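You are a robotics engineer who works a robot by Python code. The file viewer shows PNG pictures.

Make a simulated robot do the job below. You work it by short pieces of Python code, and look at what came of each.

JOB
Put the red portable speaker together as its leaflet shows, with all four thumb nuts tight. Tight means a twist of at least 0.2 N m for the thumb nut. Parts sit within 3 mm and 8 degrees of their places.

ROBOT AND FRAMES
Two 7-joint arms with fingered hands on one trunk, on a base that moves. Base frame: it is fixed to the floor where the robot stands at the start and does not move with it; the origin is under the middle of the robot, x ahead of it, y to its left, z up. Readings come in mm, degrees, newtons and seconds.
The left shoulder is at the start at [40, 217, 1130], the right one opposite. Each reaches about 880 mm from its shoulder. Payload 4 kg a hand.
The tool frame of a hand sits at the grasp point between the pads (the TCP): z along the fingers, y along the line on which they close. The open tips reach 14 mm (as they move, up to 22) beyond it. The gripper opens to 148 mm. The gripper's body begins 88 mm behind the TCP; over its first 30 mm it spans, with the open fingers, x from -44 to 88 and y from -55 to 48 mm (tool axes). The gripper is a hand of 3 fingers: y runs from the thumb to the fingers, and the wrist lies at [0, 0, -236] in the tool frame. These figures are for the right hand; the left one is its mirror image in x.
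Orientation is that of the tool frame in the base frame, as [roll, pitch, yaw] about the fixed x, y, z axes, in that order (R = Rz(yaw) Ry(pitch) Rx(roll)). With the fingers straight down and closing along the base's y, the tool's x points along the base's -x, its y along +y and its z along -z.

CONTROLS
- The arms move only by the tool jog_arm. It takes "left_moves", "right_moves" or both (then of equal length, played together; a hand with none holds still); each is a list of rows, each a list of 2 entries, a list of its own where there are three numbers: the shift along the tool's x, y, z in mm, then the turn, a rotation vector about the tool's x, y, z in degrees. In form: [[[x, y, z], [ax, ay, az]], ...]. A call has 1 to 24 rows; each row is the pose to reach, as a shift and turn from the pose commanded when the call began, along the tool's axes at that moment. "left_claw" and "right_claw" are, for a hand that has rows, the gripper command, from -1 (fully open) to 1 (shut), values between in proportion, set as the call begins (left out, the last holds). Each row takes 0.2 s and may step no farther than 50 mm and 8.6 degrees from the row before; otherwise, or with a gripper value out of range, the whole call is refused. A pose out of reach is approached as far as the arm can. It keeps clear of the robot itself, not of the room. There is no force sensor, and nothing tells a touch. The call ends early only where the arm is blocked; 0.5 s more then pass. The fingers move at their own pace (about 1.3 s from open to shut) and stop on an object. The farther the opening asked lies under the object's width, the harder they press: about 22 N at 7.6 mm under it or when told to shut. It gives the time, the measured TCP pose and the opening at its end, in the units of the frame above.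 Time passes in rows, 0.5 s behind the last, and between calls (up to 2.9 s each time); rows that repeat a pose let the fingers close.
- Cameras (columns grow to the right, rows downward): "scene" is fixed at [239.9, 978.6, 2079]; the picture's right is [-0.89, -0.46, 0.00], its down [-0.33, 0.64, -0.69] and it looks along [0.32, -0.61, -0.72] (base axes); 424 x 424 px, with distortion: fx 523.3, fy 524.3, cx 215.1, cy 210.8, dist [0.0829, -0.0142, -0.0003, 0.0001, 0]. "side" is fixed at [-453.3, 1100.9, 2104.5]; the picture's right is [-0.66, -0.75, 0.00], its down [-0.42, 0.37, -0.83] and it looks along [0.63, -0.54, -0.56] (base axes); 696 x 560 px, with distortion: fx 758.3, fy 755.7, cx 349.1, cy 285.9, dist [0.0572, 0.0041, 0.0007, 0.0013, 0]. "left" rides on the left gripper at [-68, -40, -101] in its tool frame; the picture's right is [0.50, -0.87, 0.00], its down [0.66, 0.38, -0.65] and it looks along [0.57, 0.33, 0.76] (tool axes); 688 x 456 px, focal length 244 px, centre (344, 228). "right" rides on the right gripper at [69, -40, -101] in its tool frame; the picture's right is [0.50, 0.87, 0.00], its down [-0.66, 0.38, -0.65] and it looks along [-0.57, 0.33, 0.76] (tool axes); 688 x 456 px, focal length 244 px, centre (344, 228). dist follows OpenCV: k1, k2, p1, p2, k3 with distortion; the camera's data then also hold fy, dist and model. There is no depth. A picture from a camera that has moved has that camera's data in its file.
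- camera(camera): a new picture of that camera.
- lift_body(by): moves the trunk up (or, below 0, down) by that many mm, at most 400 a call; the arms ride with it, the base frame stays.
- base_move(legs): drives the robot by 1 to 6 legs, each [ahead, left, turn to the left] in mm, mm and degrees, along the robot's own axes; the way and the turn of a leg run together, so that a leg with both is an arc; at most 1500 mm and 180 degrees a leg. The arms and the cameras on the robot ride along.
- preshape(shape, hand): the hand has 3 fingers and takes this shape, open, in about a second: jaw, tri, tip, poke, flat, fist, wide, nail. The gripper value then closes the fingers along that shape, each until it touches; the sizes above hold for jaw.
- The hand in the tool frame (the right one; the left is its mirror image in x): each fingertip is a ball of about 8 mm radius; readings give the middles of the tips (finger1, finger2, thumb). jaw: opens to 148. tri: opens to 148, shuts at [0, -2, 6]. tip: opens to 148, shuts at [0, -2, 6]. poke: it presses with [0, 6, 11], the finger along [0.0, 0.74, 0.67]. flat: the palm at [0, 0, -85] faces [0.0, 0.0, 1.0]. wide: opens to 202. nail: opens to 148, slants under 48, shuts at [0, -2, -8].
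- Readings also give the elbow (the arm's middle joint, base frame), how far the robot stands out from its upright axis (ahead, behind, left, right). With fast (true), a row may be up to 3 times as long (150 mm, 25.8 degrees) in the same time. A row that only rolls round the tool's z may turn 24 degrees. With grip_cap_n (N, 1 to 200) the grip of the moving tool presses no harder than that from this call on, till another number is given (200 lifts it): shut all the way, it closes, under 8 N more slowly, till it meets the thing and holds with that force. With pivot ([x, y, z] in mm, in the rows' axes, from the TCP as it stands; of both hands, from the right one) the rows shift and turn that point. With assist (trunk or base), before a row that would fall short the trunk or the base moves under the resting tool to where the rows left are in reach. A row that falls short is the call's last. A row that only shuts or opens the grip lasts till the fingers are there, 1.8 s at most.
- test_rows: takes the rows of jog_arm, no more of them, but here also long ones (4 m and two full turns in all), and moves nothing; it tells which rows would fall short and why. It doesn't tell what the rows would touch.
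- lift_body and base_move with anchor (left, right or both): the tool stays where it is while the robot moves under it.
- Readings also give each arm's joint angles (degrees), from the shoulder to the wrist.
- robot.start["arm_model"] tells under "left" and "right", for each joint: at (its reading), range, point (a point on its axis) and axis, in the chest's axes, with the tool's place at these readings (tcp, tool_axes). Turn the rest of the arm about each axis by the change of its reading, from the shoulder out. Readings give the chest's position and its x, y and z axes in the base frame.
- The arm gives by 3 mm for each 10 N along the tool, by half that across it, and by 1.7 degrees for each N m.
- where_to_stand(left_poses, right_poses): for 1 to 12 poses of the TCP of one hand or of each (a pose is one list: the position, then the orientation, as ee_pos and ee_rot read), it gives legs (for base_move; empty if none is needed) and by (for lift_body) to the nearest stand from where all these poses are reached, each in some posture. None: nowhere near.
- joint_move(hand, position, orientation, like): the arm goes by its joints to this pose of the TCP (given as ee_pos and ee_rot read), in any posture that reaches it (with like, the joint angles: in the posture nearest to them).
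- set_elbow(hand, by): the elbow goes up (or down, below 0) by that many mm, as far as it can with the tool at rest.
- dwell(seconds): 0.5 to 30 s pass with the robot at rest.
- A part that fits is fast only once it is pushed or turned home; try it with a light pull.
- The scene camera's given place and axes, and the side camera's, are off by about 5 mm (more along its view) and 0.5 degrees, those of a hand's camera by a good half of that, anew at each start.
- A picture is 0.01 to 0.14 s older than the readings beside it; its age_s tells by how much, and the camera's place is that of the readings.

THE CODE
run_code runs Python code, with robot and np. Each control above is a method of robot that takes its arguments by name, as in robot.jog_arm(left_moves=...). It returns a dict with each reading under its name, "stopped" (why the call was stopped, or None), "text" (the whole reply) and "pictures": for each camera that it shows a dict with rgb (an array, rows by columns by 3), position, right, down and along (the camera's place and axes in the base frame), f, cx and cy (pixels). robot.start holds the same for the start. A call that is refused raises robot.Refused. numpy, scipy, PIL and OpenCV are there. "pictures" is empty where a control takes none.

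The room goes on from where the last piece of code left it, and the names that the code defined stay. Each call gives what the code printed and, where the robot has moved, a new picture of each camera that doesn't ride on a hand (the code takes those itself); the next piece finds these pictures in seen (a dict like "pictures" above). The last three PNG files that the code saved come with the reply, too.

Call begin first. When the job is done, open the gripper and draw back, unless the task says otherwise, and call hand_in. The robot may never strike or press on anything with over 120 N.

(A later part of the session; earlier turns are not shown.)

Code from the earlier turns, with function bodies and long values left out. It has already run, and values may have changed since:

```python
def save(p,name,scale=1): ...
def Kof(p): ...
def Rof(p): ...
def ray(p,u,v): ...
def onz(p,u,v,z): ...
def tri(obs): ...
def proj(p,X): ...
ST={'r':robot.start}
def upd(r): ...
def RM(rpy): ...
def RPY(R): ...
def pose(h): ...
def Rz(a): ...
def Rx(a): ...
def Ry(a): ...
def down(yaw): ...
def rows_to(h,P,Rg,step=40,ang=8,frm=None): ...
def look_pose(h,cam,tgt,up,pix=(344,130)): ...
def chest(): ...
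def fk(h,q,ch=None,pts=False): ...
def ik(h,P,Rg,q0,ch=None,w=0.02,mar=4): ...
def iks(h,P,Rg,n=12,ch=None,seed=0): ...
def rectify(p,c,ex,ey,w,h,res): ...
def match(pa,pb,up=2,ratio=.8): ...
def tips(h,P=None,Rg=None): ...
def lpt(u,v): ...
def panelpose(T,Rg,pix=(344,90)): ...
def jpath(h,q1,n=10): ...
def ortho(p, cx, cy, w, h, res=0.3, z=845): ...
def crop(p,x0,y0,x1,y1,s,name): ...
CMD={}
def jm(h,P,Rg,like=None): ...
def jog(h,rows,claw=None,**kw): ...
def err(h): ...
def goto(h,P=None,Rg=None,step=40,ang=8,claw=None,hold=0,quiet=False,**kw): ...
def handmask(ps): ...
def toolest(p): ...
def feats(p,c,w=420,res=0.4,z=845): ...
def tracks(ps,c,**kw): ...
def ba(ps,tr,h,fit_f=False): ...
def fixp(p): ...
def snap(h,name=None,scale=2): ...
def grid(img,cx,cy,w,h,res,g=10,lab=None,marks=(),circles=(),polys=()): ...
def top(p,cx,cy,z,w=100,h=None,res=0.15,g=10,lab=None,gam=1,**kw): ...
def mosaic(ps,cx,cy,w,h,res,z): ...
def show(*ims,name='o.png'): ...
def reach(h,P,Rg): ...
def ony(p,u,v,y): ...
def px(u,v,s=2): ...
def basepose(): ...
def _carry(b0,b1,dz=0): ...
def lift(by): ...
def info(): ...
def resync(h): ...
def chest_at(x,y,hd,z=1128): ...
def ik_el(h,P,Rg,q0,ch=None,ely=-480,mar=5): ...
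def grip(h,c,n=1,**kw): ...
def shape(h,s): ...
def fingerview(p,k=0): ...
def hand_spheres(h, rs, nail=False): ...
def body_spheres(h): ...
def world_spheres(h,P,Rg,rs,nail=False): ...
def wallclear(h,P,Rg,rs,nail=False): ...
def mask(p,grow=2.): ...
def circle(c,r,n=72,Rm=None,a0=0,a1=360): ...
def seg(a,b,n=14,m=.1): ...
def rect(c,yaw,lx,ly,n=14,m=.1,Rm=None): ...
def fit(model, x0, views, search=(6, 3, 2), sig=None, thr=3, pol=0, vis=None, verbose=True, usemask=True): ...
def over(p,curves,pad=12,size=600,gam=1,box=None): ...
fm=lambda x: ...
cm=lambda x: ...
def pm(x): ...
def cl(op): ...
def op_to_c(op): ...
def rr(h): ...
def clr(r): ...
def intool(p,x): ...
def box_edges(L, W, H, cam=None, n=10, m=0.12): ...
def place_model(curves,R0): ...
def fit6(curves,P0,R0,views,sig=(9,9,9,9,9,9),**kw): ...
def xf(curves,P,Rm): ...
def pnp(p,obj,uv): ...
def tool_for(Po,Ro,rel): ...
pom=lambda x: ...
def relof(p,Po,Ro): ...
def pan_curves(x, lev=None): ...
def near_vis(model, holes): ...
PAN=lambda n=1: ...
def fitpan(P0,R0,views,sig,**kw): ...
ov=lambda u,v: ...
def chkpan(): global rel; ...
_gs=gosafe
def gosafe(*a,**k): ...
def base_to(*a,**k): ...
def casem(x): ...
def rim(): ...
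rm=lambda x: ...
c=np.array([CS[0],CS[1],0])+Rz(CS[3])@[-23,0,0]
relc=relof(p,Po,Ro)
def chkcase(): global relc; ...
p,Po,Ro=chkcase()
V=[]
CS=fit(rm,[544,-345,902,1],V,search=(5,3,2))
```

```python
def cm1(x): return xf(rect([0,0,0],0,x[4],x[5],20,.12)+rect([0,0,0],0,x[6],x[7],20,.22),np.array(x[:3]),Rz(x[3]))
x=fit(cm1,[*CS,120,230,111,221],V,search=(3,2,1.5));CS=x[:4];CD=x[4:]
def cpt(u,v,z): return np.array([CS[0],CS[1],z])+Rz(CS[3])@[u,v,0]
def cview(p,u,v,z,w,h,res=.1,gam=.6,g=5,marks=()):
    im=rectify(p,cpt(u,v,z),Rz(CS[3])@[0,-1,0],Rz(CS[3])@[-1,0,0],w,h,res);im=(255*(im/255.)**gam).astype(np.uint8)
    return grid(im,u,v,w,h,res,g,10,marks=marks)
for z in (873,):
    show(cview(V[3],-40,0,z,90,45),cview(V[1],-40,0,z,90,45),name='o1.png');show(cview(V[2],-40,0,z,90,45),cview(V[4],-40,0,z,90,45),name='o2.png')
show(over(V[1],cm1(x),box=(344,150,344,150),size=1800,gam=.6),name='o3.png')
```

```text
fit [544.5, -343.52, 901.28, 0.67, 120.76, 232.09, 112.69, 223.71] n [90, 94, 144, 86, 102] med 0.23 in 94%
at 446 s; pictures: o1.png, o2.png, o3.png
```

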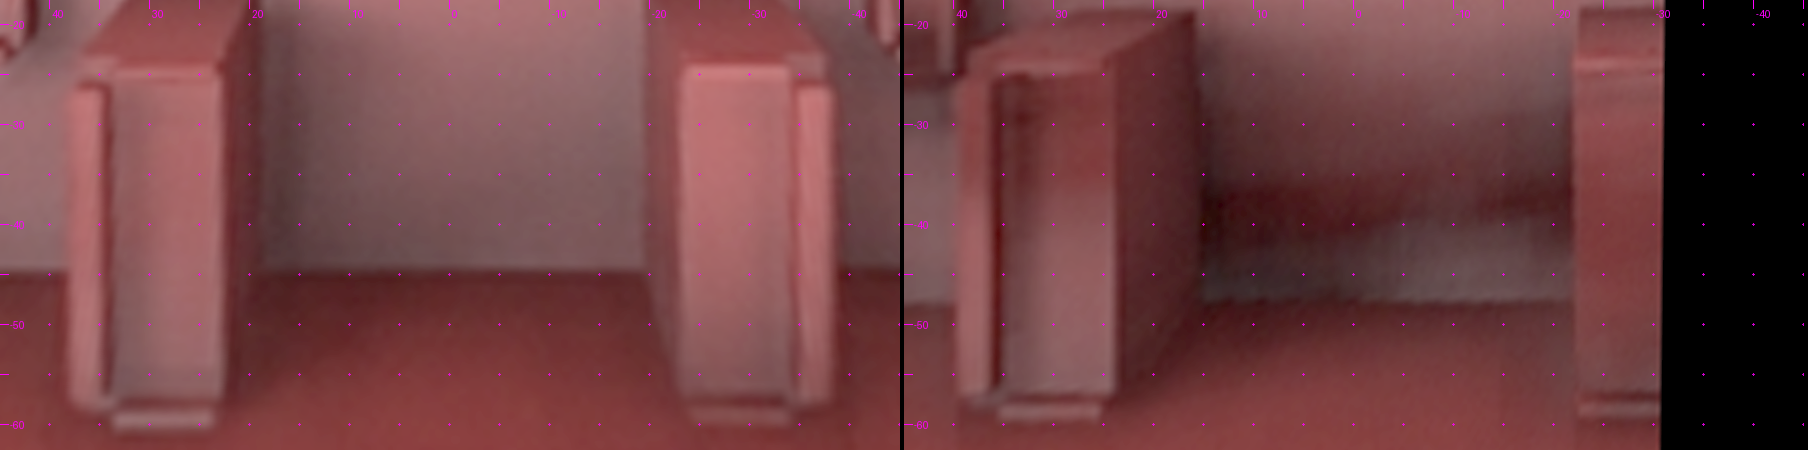

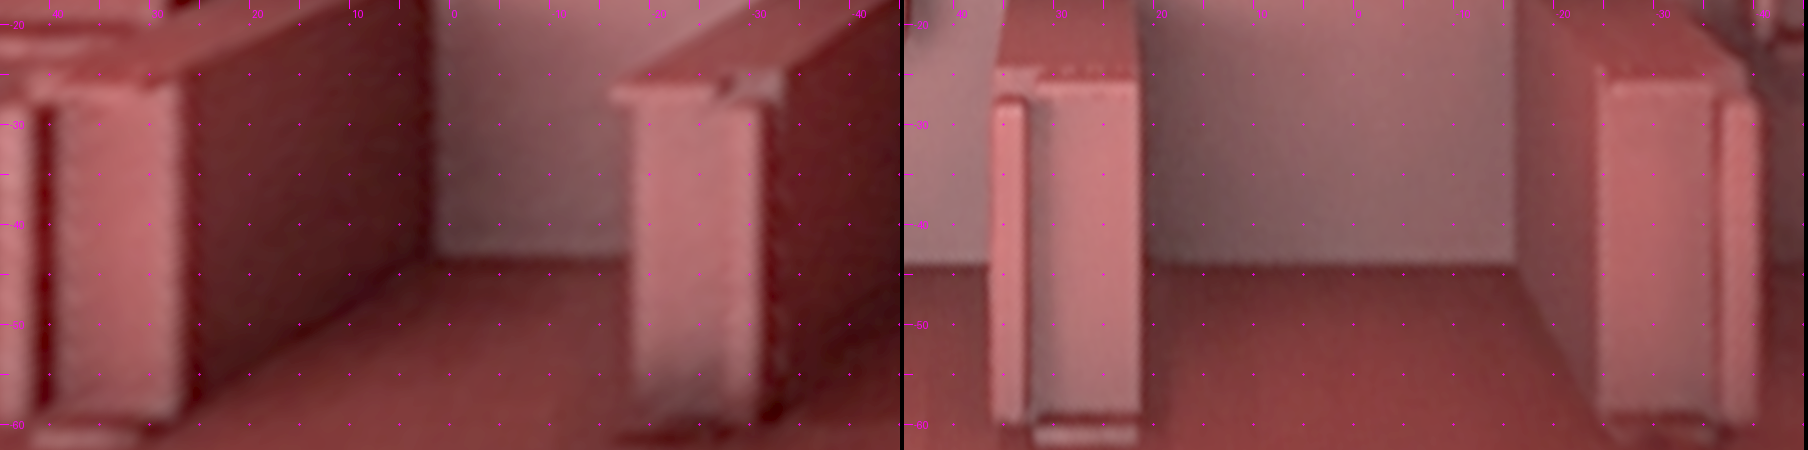

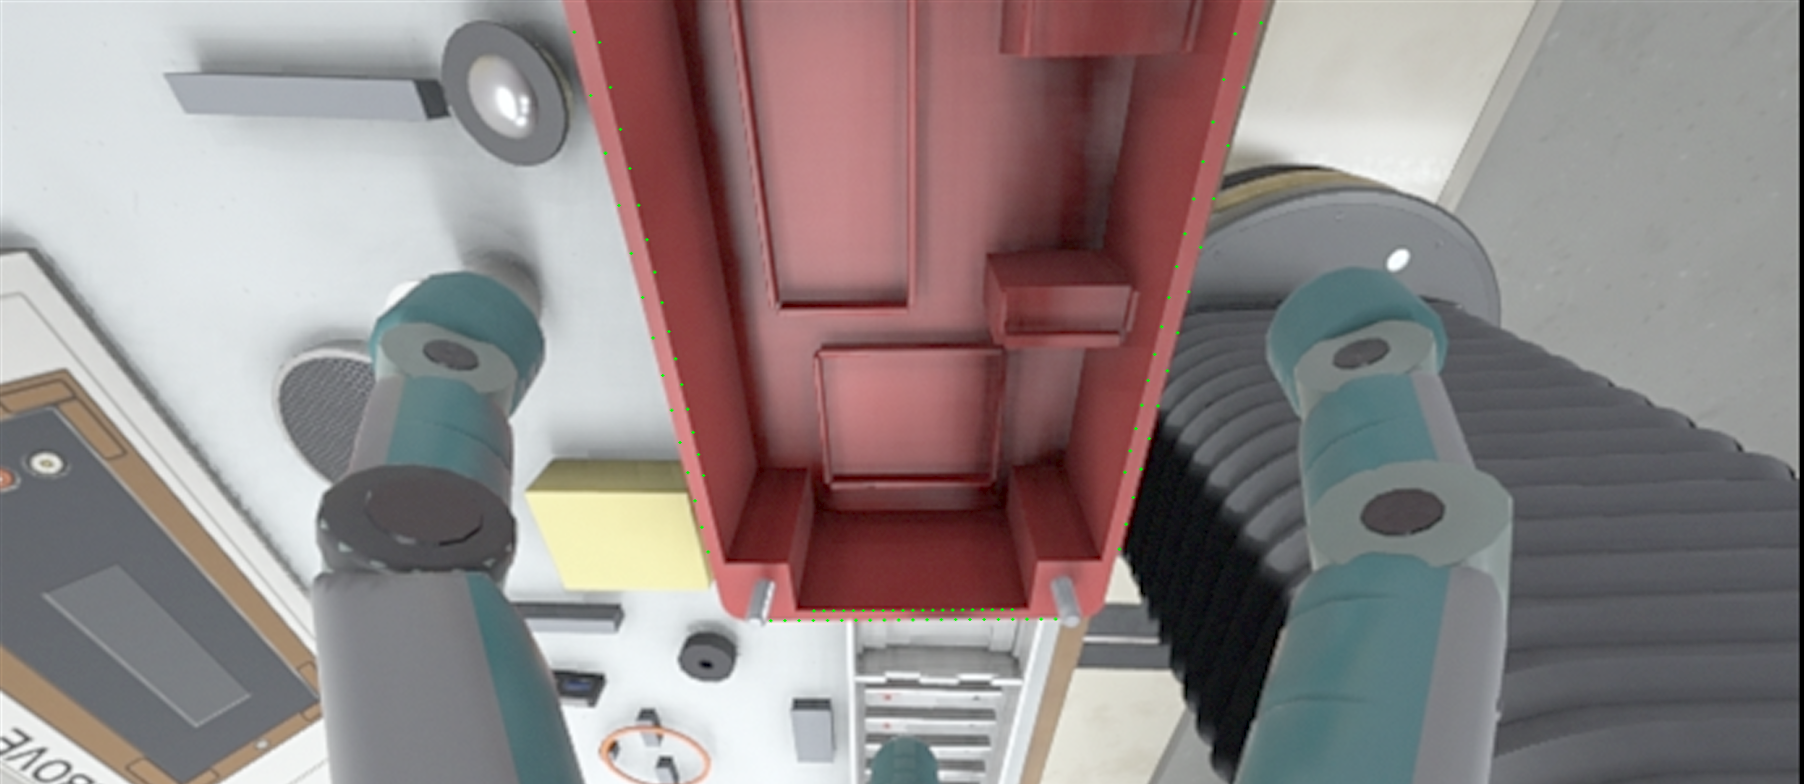

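```python
CS[2]=902.
gosafe('right',[540,-260,990],down(30));base_to(170,190,0)
V2=[]
for P,yw in [([740,10,930],-30),([720,30,925],60),([720,-10,925],200)]:
    gosafe('right',P,down(yw));V2.append(snap('right'))
info()
show(*[top(p,752,12,860,100,80,0.16,10,10) for p in V2])
```

```text
right hand would fall short: row 4, 5, 6, 7, 8, 9, 10, 11 (row 4: joint 3, 7 at its end (1 is at the shoulder); short by 6.0 mm and 8.0 degrees; another posture of the arm reaches the last pose; with assist the robot looks for a place from which the rows are in reach)
Traceback (most recent call last):
  File "code63", line 3, in <module>
    gosafe('right',[540,-260,990],down(30));base_to(170,190,0)
    ~~~~~~^^^^^^^^^^^^^^^^^^^^^^^^^^^^^^^^^
  File "code56", line 4, in gosafe
    if not _gs(*a,**k): raise RuntimeError('gosafe failed')
                        ^^^^^^^^^^^^^^^^^^^^^^^^^^^^^^^^^^^
RuntimeError: gosafe failed
at 446 s; pictures: scene, side
```

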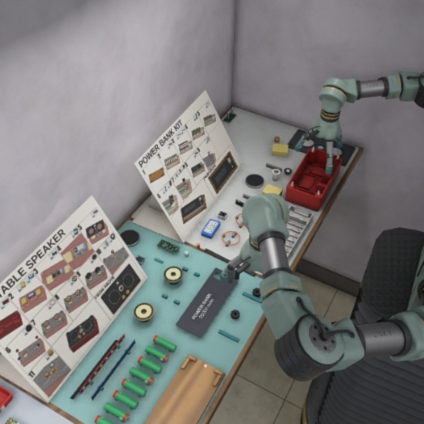

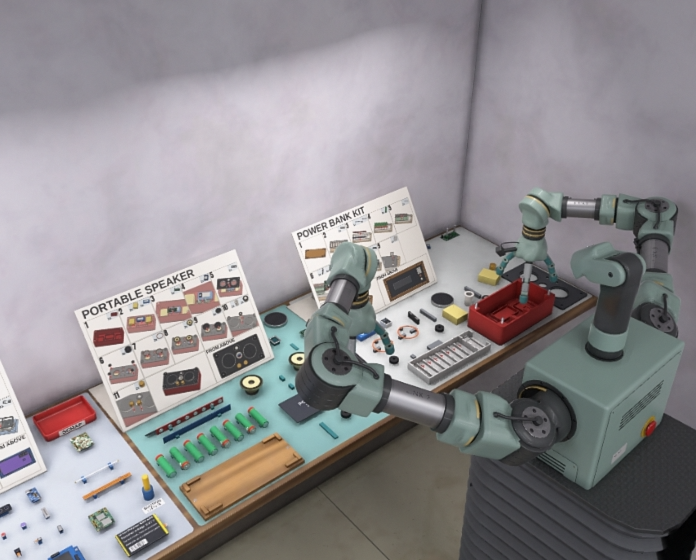

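```python
def yawof(Rm): return np.degrees(np.arctan2(-Rm[1,0]-Rm[0,1],-Rm[0,0]+Rm[1,1]))
def gosafe(h,P,Rg=None,**k):
    P=np.array(P,float);p0,R0=CMD[h];Rg=R0 if Rg is None else Rg
    if R0[2,2]<-.7 and Rg[2,2]<-.7:
        dy=(yawof(Rg)-yawof(R0)+180)%360-180;s=1 if h=='left' else -1;j=ST['r'][h+'_joint angles'][6]
        if abs(j+s*dy)>175 and abs(dy)>40: dy-=360*np.sign(dy)
        if abs(dy)>150:
            n=int(np.ceil(abs(dy)/120))
            for i in range(1,n):
                if not _gs(h,p0+(P-p0)*i/n,Rz(dy*i/n)@R0,**k): raise RuntimeError('gosafe failed')
    if not _gs(h,P,Rg,**k): raise RuntimeError('gosafe failed')
gosafe('right',[540,-260,990],down(30));base_to(170,190,0)
V2=[]
for P,yw in [([740,10,930],-30),([720,30,925],60),([720,-10,925],200)]:
    gosafe('right',P,down(yw));V2.append(snap('right'))
info()
show(*[top(p,752,12,860,100,80,0.16,10,10) for p in V2])
```

```text
base [167.3 197.5  -0.1] out [530.0, 276.0, 540.0, 566.0] err [ 2.4 -4.6 -0.4] [ 2.7 -4.5 -0.2]
left [604.7, 442.5, 1077.7] [179.1, 0.0, -80.2] q [121.9, 48.4, -99.1, 106.8, -107.0, 121.9, 26.4] el [438.0, 661.0, 1265.3] open 147.6
right [719.8, -10.6, 924.5] [-179.9, -0.1, 20.0] q [107.3, 33.6, -112.1, 88.6, -103.1, 93.3, -87.1] el [520.5, -204.6, 1210.5] open 148.1
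[167.3, 197.5, -0.1] [641.0, 276.0, 541.0, 474.0] [174.7, 192.4, 1127.4]
at 467 s; pictures: scene, side, o.png
```

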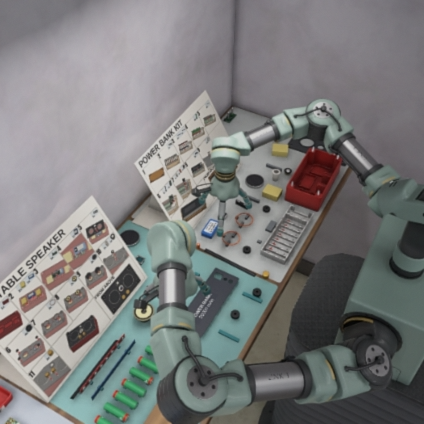

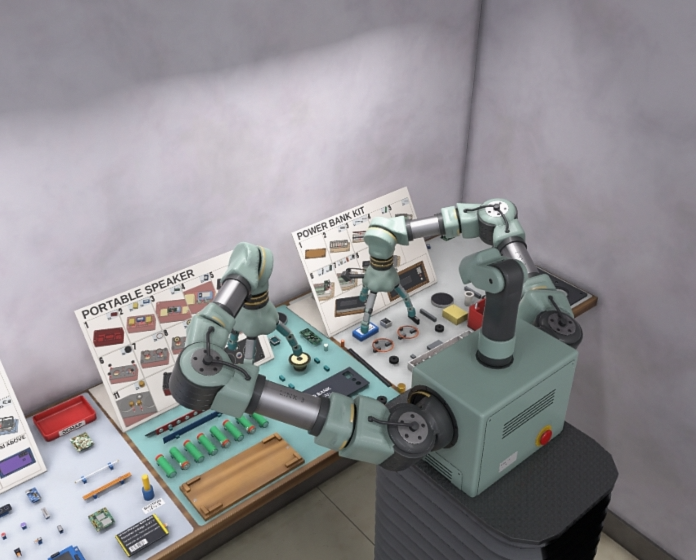

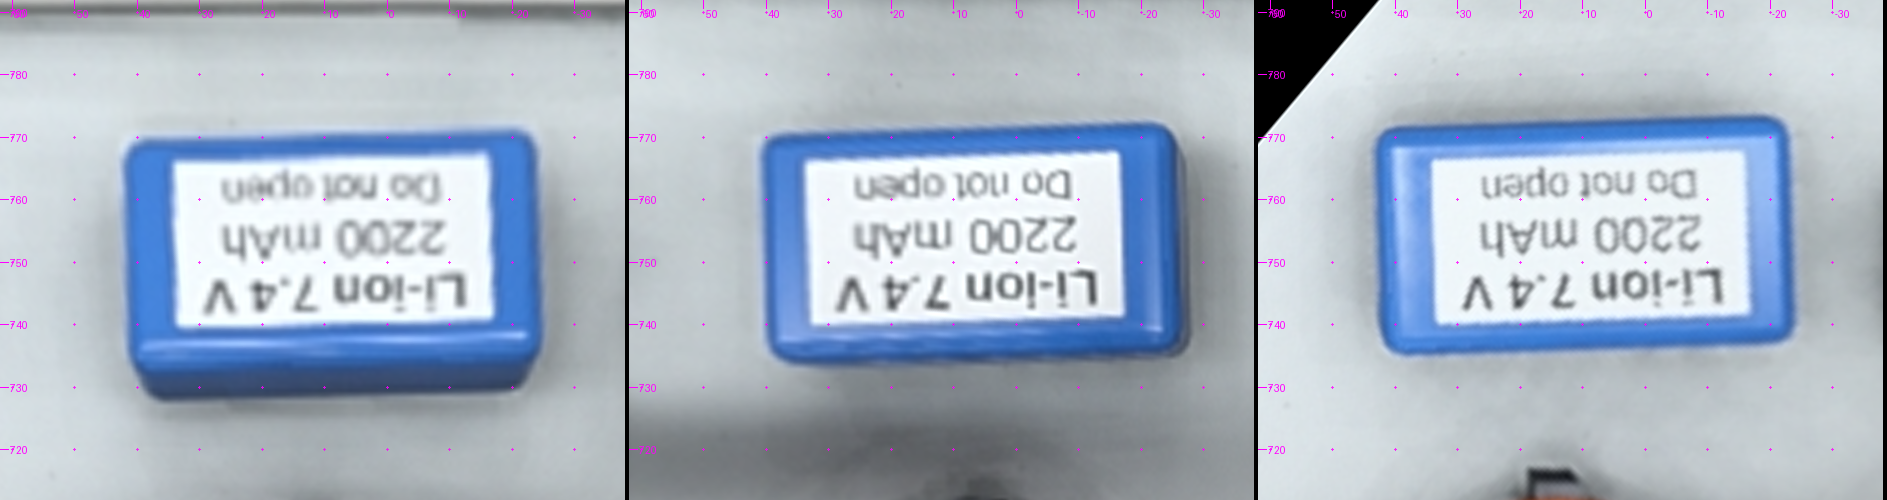

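```python
BT=fit(fm,[753.8,8.6,860,1.5,26,50.5],V2,search=(3,2,1.5))
def batm(x):
    return xf(rect([0,0,-3],0,x[0],x[1],14,.15),BT[:3],Rz(BT[3]))
print(fit(batm,[37,67],V2[1:],search=(2,2)))
LAB=rect([0,0,0],0,BT[4],BT[5],14,.08)
Rg=down(60+BT[3]);P=BT[:3]+Rz(BT[3])@[0,13,0];P[2]=BT[2]-7+6
gosafe('right',P+[0,0,45],Rg,claw=clr(37));print(tips('right',P,Rg))
goto('right',P+[0,0,15],step=15);goto('right',P,step=5)
r=grip('right',1,6,grip_cap_n=12);print(r['right_opening'],r['right_fingertips'],err('right')[0])
goto('right',P+[0,0,25],step=6,hold=1);p=snap('right')
Po,Ro=fit6(LAB,BT[:3]+[0,-2,25],Rz(BT[3]),[p],search=(8,4,2));print(Po,RPY(Ro));rel=relof(p,Po,Ro);print(rel[0])
show(over(p,xf(LAB,Po,Ro),box=(344,200,160,120),size=900))
```

```text
fit [753.93, 8.6, 859.11, 1.62, 26.51, 50.61] n [56, 56, 56] med 0.09 in 100%
fit [37.57, 68.04] n [56, 56] med 0.18 in 94%
[37.6 68. ]
[[721.2   2.5 851.6]
 [752.2  59.  852.2]
 [786.6   3.7 851.9]]
39.2 [[25.3, 15.0, 5.7], [-22.2, 12.0, 5.4], [-0.7, -27.1, 6.3]] [-1.3  0.7 -1.4]
fit [752.76, 7.34, 882.26, 4.02, -3.58, -0.16] n [38] med 0.16 in 92%
[752.8   7.3 882.3] [ 3.9 -3.7  1.3]
[13.3 -5.7  1. ]
at 477 s; pictures: scene, side, o.png
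```

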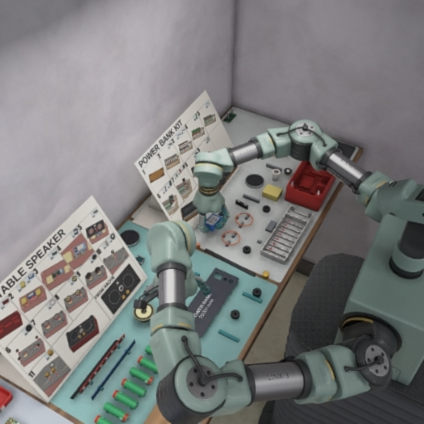

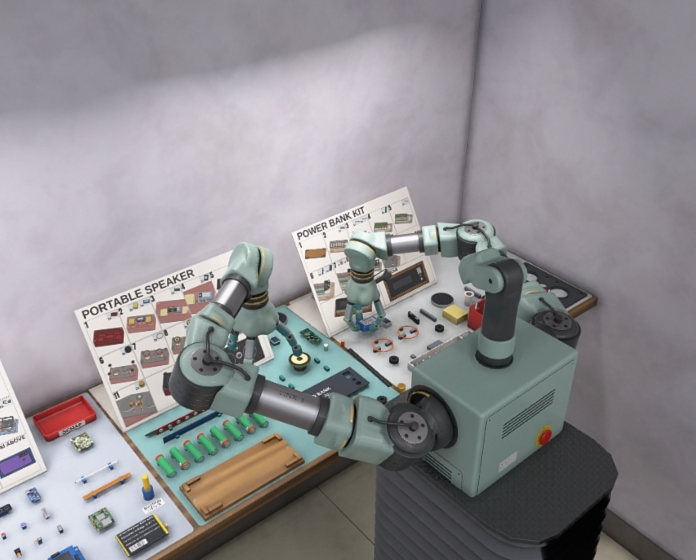

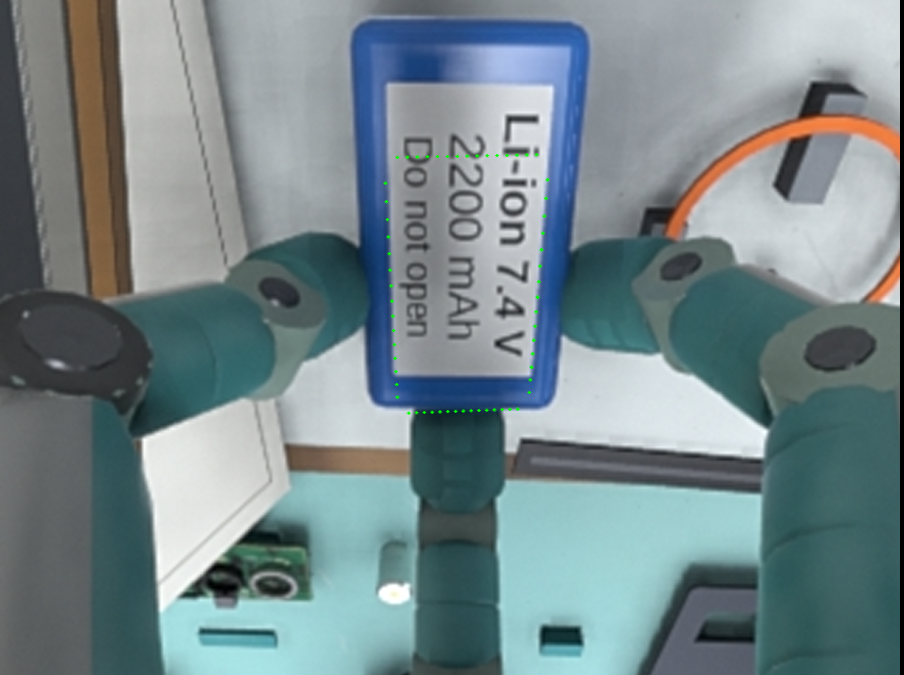

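```python
def ovf(box,size):
    hw=np.array([box[2],box[-1]],float);s=size/(2*hw.max());o=np.array(box[:2])-hw
    return lambda u,v:tuple(o+np.array([u,v])/s)
ov=ovf((344,200,160,120),900);a,b=BT[4]/2,BT[5]/2
Po,Ro=pnp(p,[(a,-b,0),(-a,-b,0),(-a,b,0),(a,b,0)],[ov(387,83),ov(554,85),ov(533,376),ov(396,376)])
Po,Ro=fit6(LAB,Po,Ro,[p],search=(3,2));print(Po,RPY(Ro));rel=relof(p,Po,Ro);print(rel[0])
upd(robot.dwell(seconds=3));p=snap('right');Po,Ro=fit6(LAB,Po,Ro,[p],search=(3,2));print(Po,RPY(Ro));rel=relof(p,Po,Ro);print(rel[0])
```

```text
fit [752.98, -2.38, 880.25, -1.02, 0.17, -0.33] n [46] med 0.06 in 100%
[753.   -2.4 880.3] [12.6 -1.   0.5]
[ 21.8 -10.5   3. ]
fit [753.68, -5.67, 885.36, -7.95, -1.72, 1.12] n [39] med 0.08 in 92%
[753.7  -5.7 885.4] [ 4.6 -2.6  1.9]
[ 24.4 -12.7  -2.1]
at 480 s; pictures: scene, side
```

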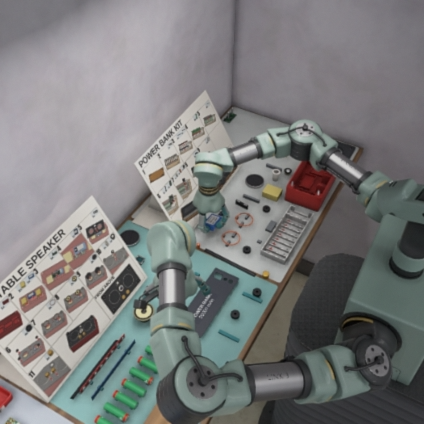

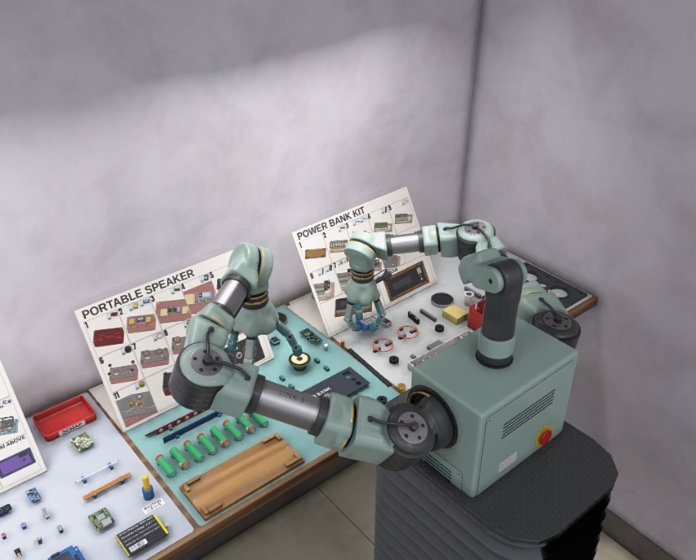

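```python
o1=over(p,xf(LAB,Po,Ro),box=(344,200,160,160),size=800);print(ST['r']['right_fingertips'])
goto('right',P+[0,8,3],step=5,hold=1);print(err('right')[0]);goto('right',P+[0,8,0.5],step=5,hold=1)
grip('right',clr(36),2);goto('right',P+[0,8,40],step=10);p=snap('right')
show(o1,top(p,752,5,859,110,90,0.14,10,10))
```

```text
[[23.4, 15.0, 5.8], [-13.1, 9.2, 1.9], [-0.1, -27.3, 5.9]]
[0.4 2.  0.7]
at 485 s; pictures: scene, side, o.png
```

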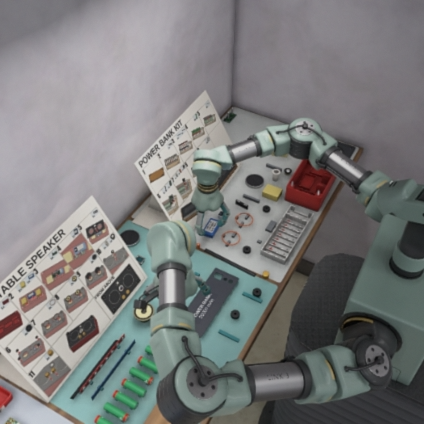

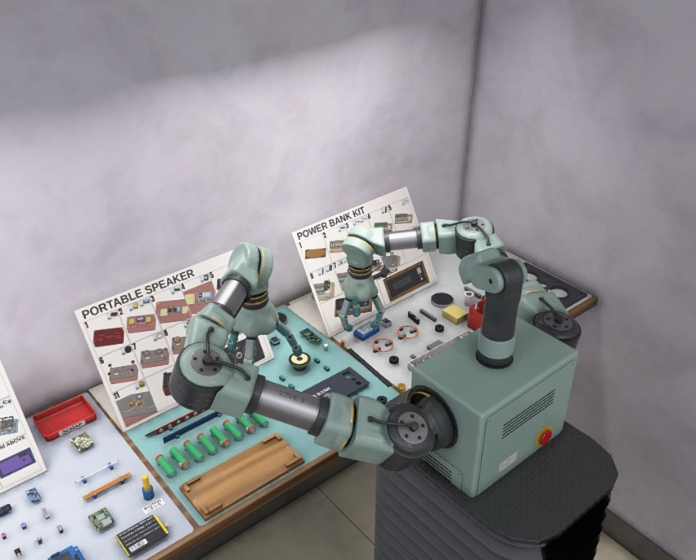

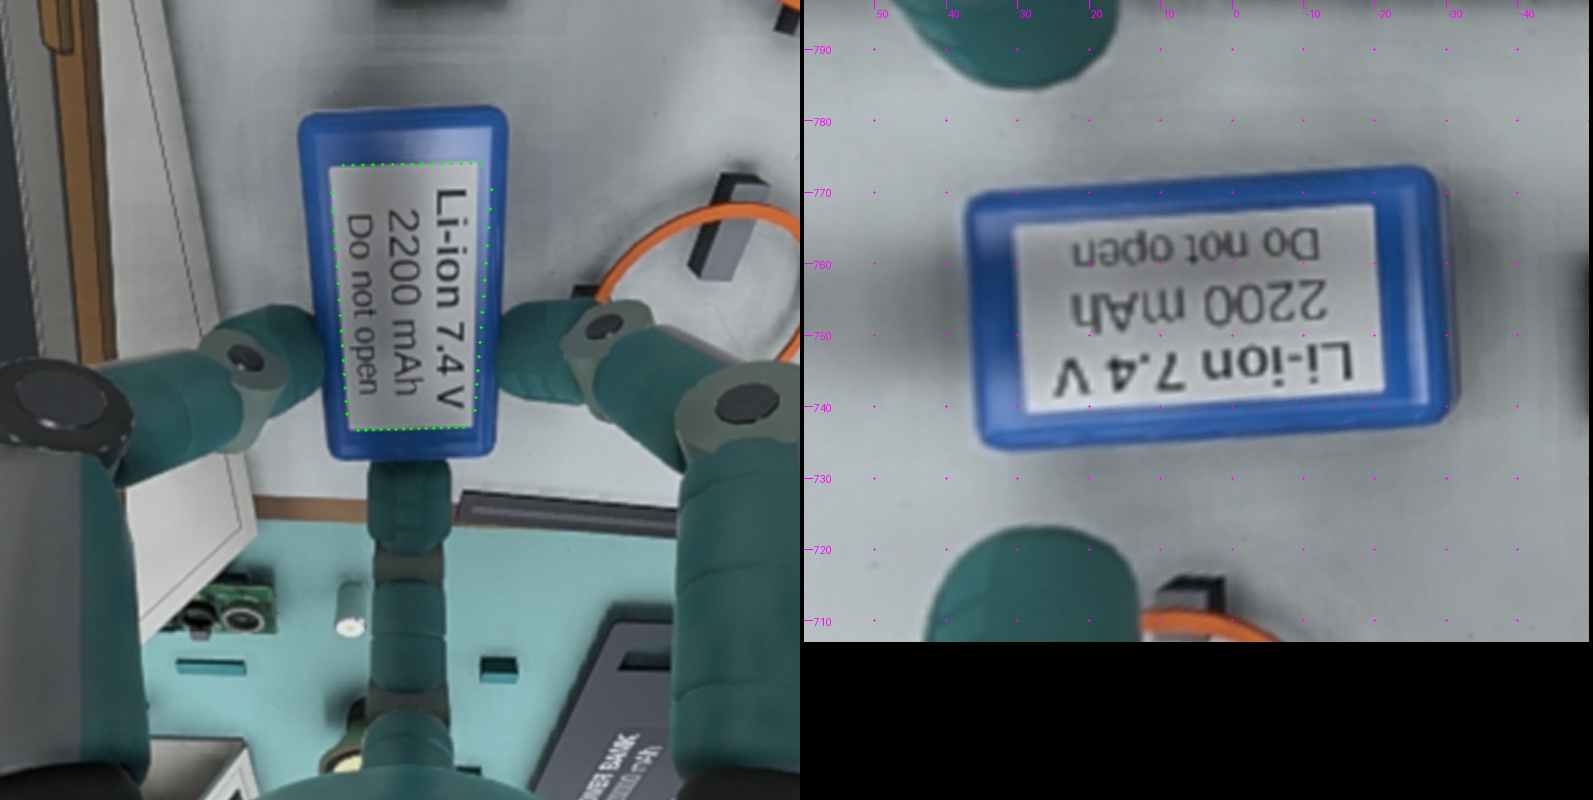

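```python
BT[:4]=fit(lambda x:xf(LAB,x[:3],Rz(x[3])),[754,4.7,859.1,3.5],[p],sig=[9,9,.01,9],search=(4,2))
Rg=down(60+BT[3]);P=BT[:3]+Rz(BT[3])@[0,14,0];P[2]=858.5
goto('right',P+[0,0,25],Rg,claw=clr(37));goto('right',P,step=6)
r=grip('right',cl(35),4,grip_cap_n=200);print(r['right_opening'],r['right_fingertips'],err('right')[0])
goto('right',P+[0,0,8],step=4,hold=1);p=snap('right')
Po,Ro=fit6(LAB,BT[:3]+[0,0,8],Rz(BT[3]),[p],search=(8,4,2));print(Po,RPY(Ro));rel=relof(p,Po,Ro);print(rel[0])
upd(robot.dwell(seconds=4));p=snap('right');Po,Ro=fit6(LAB,Po,Ro,[p],search=(6,3,2));print(Po,RPY(Ro));rel=relof(p,Po,Ro);print(rel[0],ST['r']['right_fingertips'])
show(over(p,xf(LAB,Po,Ro),box=(344,200,160,120),size=700))
```

```text
fit [753.8, 4.68, 859.1, 3.46] n [56] med 0.17 in 100%
44.4 [[22.2, 14.1, 3.5], [-20.4, 12.0, 3.8], [0.8, -28.0, 5.3]] [-0.6 -0.5  0.8]
fit [754.77, 4.53, 866.35, 1.5, 0.65, -0.61] n [46] med 0.05 in 100%
[754.8   4.5 866.4] [1.5 0.6 2.9]
[12.7 -8.3 -0.1]
fit [755.04, 4.36, 866.34, 0.01, 0.11, 0.1] n [47] med 0.03 in 100%
[755.    4.4 866.3] [1.5 0.7 3. ]
[12.8 -8.6 -0.1] [[23.6, 13.3, 4.0], [-20.1, 12.4, 3.8], [0.3, -28.4, 5.6]]
at 493 s; pictures: scene, side, o.png
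```

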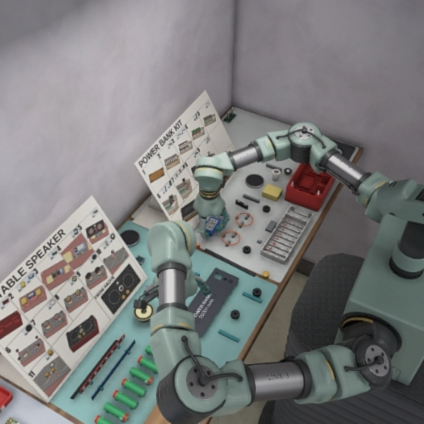

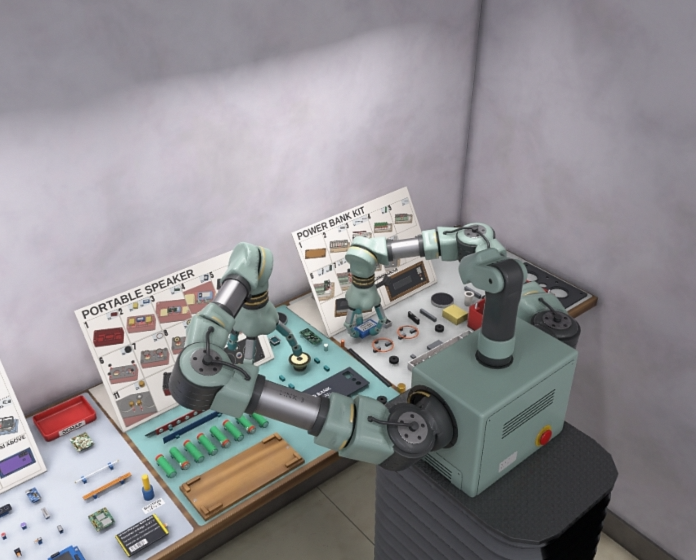

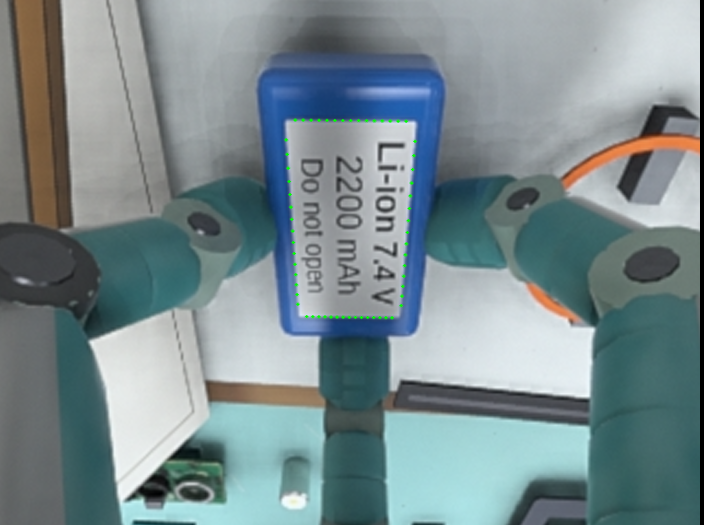

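```python
CB=[]  # boxes in case frame: (u0,u1,v0,v1,z0,z1,name)
for s in(1,-1):
    CB+=[(*sorted((s*56,s*60)),-115,115,842,902,'wall_u'),(-60,60,*sorted((s*111,s*115)),842,902,'wall_v'),(-56,-22,*sorted((s*22,s*36)),842,882,'ped')]
    for t in(1,-1): CB+=[(*sorted((s*37.5,s*60)),*sorted((t*92,t*115)),842,902,'post'),(s*45-3,s*45+3,t*100-3,t*100+3,902,917,'stud')]
CB.append((-60,60,-115,115,842,846,'floor'))
def caseclear(h,P,Rg,rs,extra=(),nail=False):
    s=world_spheres(h,np.array(P,float),Rg,rs,nail);q=(s[:,:3]-[CS[0],CS[1],0])@Rz(CS[3]);out={}
    for b in list(CB)+list(extra):
        lo=np.array([b[0],b[2],b[4]]);hi=np.array([b[1],b[3],b[5]])
        d=np.maximum(lo-q,q-hi);sd=np.linalg.norm(np.clip(d,0,None),axis=1)+np.minimum(d.max(1),0)-s[:,3]
        out[b[6]]=round(min(out.get(b[6],99),float(sd.min())),1)
    return out
goto('right',CMD['right'][0]+[0,0,90],step=15)
gosafe('right',[660,-60,960],down(160),step=30);base_to(55,20,0)
P,Rg=tool_for(cpt(0,0,868),Rz(CS[3]+180),rel);print(P,RPY(Rg),caseclear('right',P,Rg,27),caseclear('right',P,Rg,33))
gosafe('right',P+[0,0,65],Rg,step=30);p=snap('right');info()
def RIM(): return rect([0,0,0],0,120.4,231,20,.12)+rect([0,0,0],0,112.3,222.8,20,.22)
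rm=lambda x:xf(RIM(),np.array(x[:3]),Rz(x[3]))
def held(p,curves,rel,**kw):
    P,Rt=p['T'];Po,Ro=fit6(curves,P+Rt@rel[0],Rt@rel[1],[p],**kw);return Po,Ro,relof(p,Po,Ro)
Po,Ro,rel=held(p,LAB,rel,search=(4,2));print(rel[0])
cs=fit(rm,CS,[p],sig=[5,5,1,2],search=(3,2))
show(over(p,xf(LAB,Po,Ro)+rm(cs),box=(344,180,344,180),size=1400,gam=.7))
```

```text
base [61.4 11.   0.2] out [597.0, 276.0, 541.0, 532.0] err [-5.4  6.3 -0.4] [-8.4  5.3 -0.6]
[ 545.8 -358.8  867.5] [-178.6   -1.1   61. ] {'wall_u': 1.1, 'wall_v': 30.3, 'ped': 10.4, 'post': 31.9, 'stud': 37.8, 'floor': 6.7} {'wall_u': -1.5, 'wall_v': 27.1, 'ped': 8.5, 'post': 30.5, 'stud': 35.9, 'floor': 6.5}
left [495.2, 263.4, 1077.5] [179.1, 0.0, -80.3] q [121.9, 48.5, -99.3, 106.6, -107.1, 121.8, 26.1] el [325.0, 483.4, 1262.4] open 147.6
right [547.3, -359.3, 932.4] [-178.7, -1.0, 61.1] q [116.0, 56.9, -120.9, 96.3, -104.2, 95.3, -145.8] el [299.4, -494.1, 1209.9] open 44.8
[61.4, 11.0, 0.2] [554.0, 276.0, 541.0, 586.0] [62.2, 12.6, 1126.8]
fit [545.16, -343.23, 933.07, 0.67, 0.78, 0.07] n [45] med 0.04 in 100%
[12.7 -8.7 -0.4]
fit [544.13, -344.74, 902.92, 0.77] n [67] med 0.09 in 99%
at 507 s; pictures: scene, side, o.png
```

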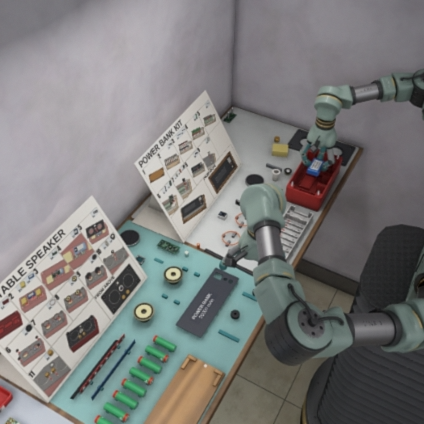

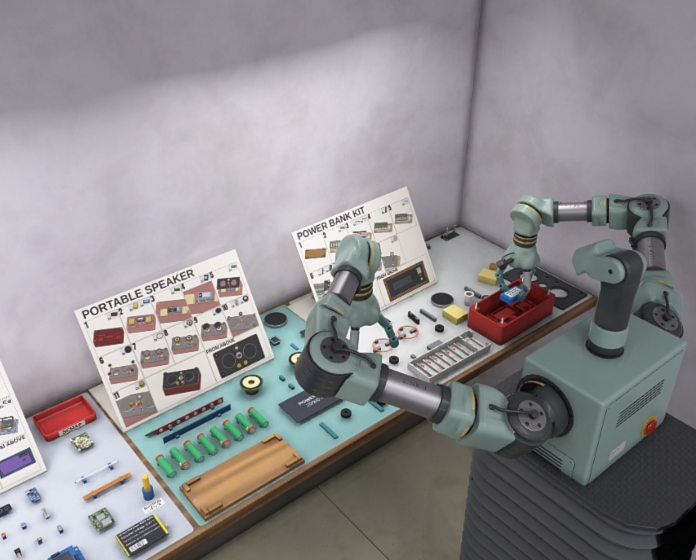

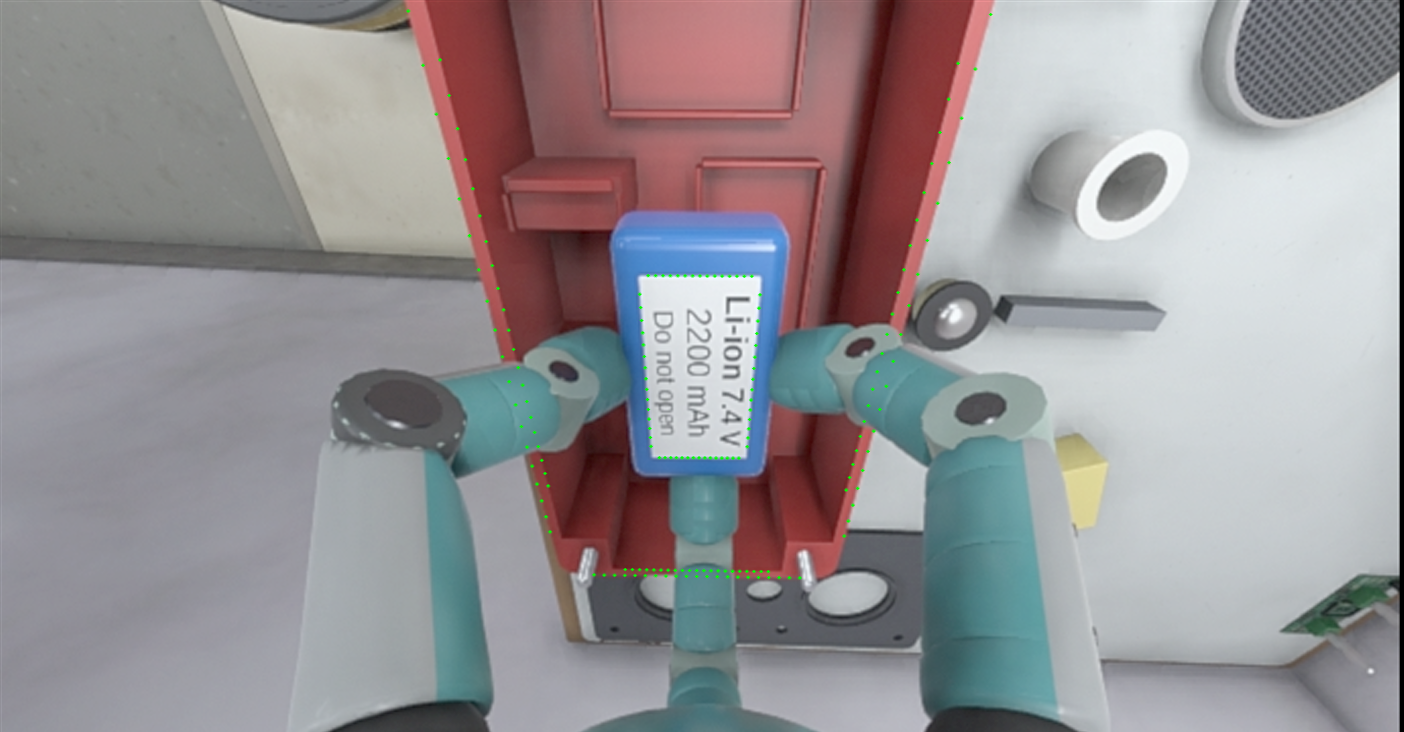

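```python
def pk(x): # u,v,z,Lu,Lv,t
    return xf(rect([x[0],x[1],x[2]],0,x[3],x[4],12,.1)+rect([x[0],x[1],x[2]],0,x[3]+2*x[5],x[4]+2*x[5],12,.1),np.array([CS[0],CS[1],0]),Rz(CS[3]))
def casevis(p,M,ci,x):
    # is the line of sight inside the rim at z=902 ?
    o=p['position'];s=(902-M[:,2])/(o[2]-M[:,2]);Q=M+(o-M)*s[:,None];q=(Q-[CS[0],CS[1],0])@Rz(CS[3])
    ins=(np.abs(q[:,0])<54)&(np.abs(q[:,1])<109)&~((np.abs(q[:,0])>36)&(np.abs(q[:,1])>90))
    return ins|(M[:,2]>901)
pols=[1]*4+[-1]*4;PK={}
for n_,x0 in(('bat',[20.5,0,850,39.5,70,2]),('fl',[0,73,850,57.5,45.5,2]),('fr',[0,-73,850,57.5,45.5,2])):
    PK[n_]=fit(pk,x0,V,search=(2,1.5,1.5),pol=pols,vis=casevis)
show(over(V[0],pk(PK['bat'])+pk(PK['fl']),size=1300,gam=.6))
```

```text
fit [20.18, -0.02, 853.62, 39.46, 69.55, 1.48] n [84, 68, 84, 61, 90] med 0.27 in 91%
fit [0.14, 72.54, 851.04, 57.2, 45.42, 2.0] n [63, 79, 92, 79, 13] med 0.29 in 98%
fit [-0.09, -72.46, 850.43, 58.1, 45.81, 1.66] n [96, 0, 77, 64, 92] med 0.24 in 94%
at 507 s; pictures: o.png
```

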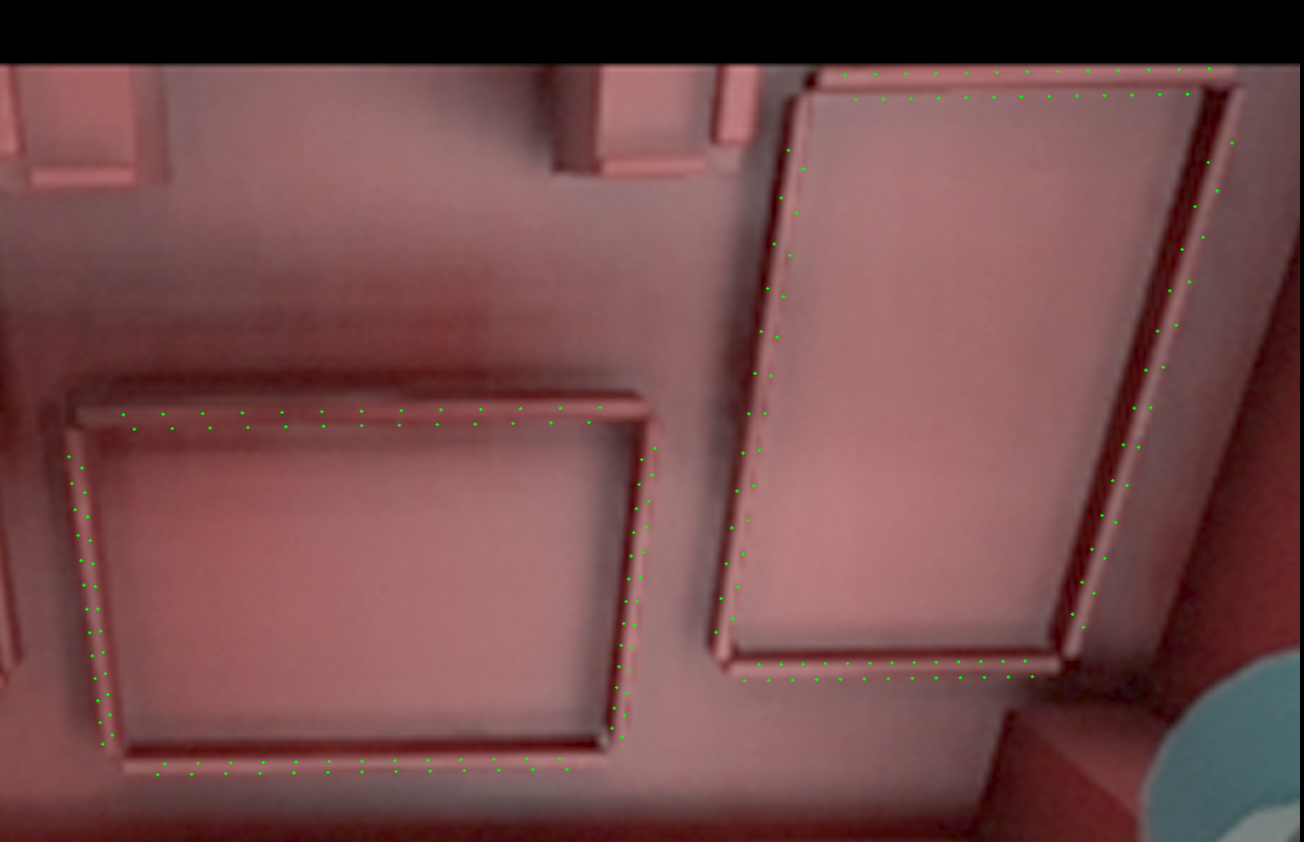

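```python
def CASE(pockets=()):
    c=RIM()
    for k in pockets:
        u,v,z,a,b,t={'bat':(20,0,853,39.5,69.6,1.7),'fl':(0,72.5,851,57.5,45.5,1.7),'fr':(0,-72.5,851,57.5,45.5,1.7)}[k]
        c+=rect([u,v,z-902],0,a,b,12,.1)+rect([u,v,z-902],0,a+2*t,b+2*t,12,.1)
    return c
def shiftp(p,d,dyaw=0,about=None):
    q=dict(p);Rr=Rz(dyaw);a=np.zeros(3) if about is None else about
    f=lambda X:Rr@(X-a)+a+d
    q.update(position=f(p['position']),right=Rr@p['right'],down=Rr@p['down'],along=Rr@p['along'],T=(f(p['T'][0]),Rr@p['T'][1]));return q
def occl(boxes):
    # boxes: list of (Po,Ro,half-sizes lo,hi) that hide model points
    def v(p,M,ci,x):
        ok=np.ones(len(M),bool)
        for Po,Ro,lo,hi in boxes:
            o=(p['position']-Po)@Ro;D=(M-Po)@Ro-o
            with np.errstate(divide='ignore',invalid='ignore'):
                t1=(np.array(lo)-o)/D;t2=(np.array(hi)-o)/D
            tn=np.minimum(t1,t2).max(1);tf=np.maximum(t1,t2).min(1);ok&=~((tn<tf)&(tn<1))
        return ok
    return v
def reloc(p,pockets=(),hide=(),verbose=True,search=(3,2,1.5)):
    cur=CASE(pockets);o=occl(hide)
    x=fit(lambda x:xf(cur,x[:3],Rz(x[3])),CS,[p],sig=[4,4,2,1],search=search,pol=[0]*8+([1]*4+[-1]*4)*len(pockets),vis=lambda *a:casevis(*a)&o(*a),verbose=verbose)
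    q=shiftp(p,CS[:3]-x[:3],CS[3]-x[3],x[:3]);q['case']=x;return q
def incase(Po,Ro):
    q=Rz(CS[3]).T@(Po-[CS[0],CS[1],0]);return q,RPY(Rz(CS[3]).T@Ro)
def servo(h,q,Po,Ro,Pd,Rd,**kw):
    # move the tool so that the held object goes from (Po,Ro) to (Pd,Rd), both in the frame of picture q
    Pt,Rt=q['T'];D=Rd@Ro.T;Pn=Pd+D@(Pt-Po);pc,Rc=CMD[h]
    return goto(h,pc+(Pn-Pt),D@Rc,**kw)
BB=lambda Po,Ro:(Po,Ro,(-20,-35,-18),(20,35,1))
Rd=Rz(CS[3]+180)
for z in (900,876,873):
    q=reloc(p,('bat','fl'),[BB(Po,Ro)]);Po,Ro,rel=held(q,LAB,rel,search=(3,2),verbose=False);print(*incase(Po,Ro))
    servo('right',q,Po,Ro,cpt(1,0,z),Rd,step=8,hold=1);p=snap('right')
    Po,Ro,rel=held(p,LAB,rel,search=(3,2),verbose=False)
q=reloc(p,('bat','fl'),[BB(Po,Ro)]);Po,Ro,rel=held(q,LAB,rel,search=(3,2),verbose=False);print(*incase(Po,Ro),err('right')[0])
show(over(q,xf(LAB,Po,Ro)+xf(CASE(('bat','fl')),CS[:3],Rz(CS[3])),box=(344,150,200,150),size=1200,gam=.7))
```

```text
fit [544.14, -344.41, 903.03, 0.79] n [166] med 0.19 in 100%
[  1.    1.2 932. ] [  -0.6   -0.7 -180. ]
fit [544.44, -344.44, 902.12, 0.84] n [160] med 0.14 in 94%
[  0.2  -0.4 901.2] [ -0.5  -0.3 179.9]
fit [544.59, -344.72, 902.41, 0.85] n [131] med 0.27 in 100%
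[  1.    1.1 875.7] [  0.4   0.2 179.9]
fit [543.59, -343.98, 902.82, 0.8] n [110] med 0.30 in 90%
[  1.9  -1.4 872.5] [ -0.2   0.3 180. ] [-0.1  0.  -0.4]
at 510 s; pictures: scene, side, o.png
```

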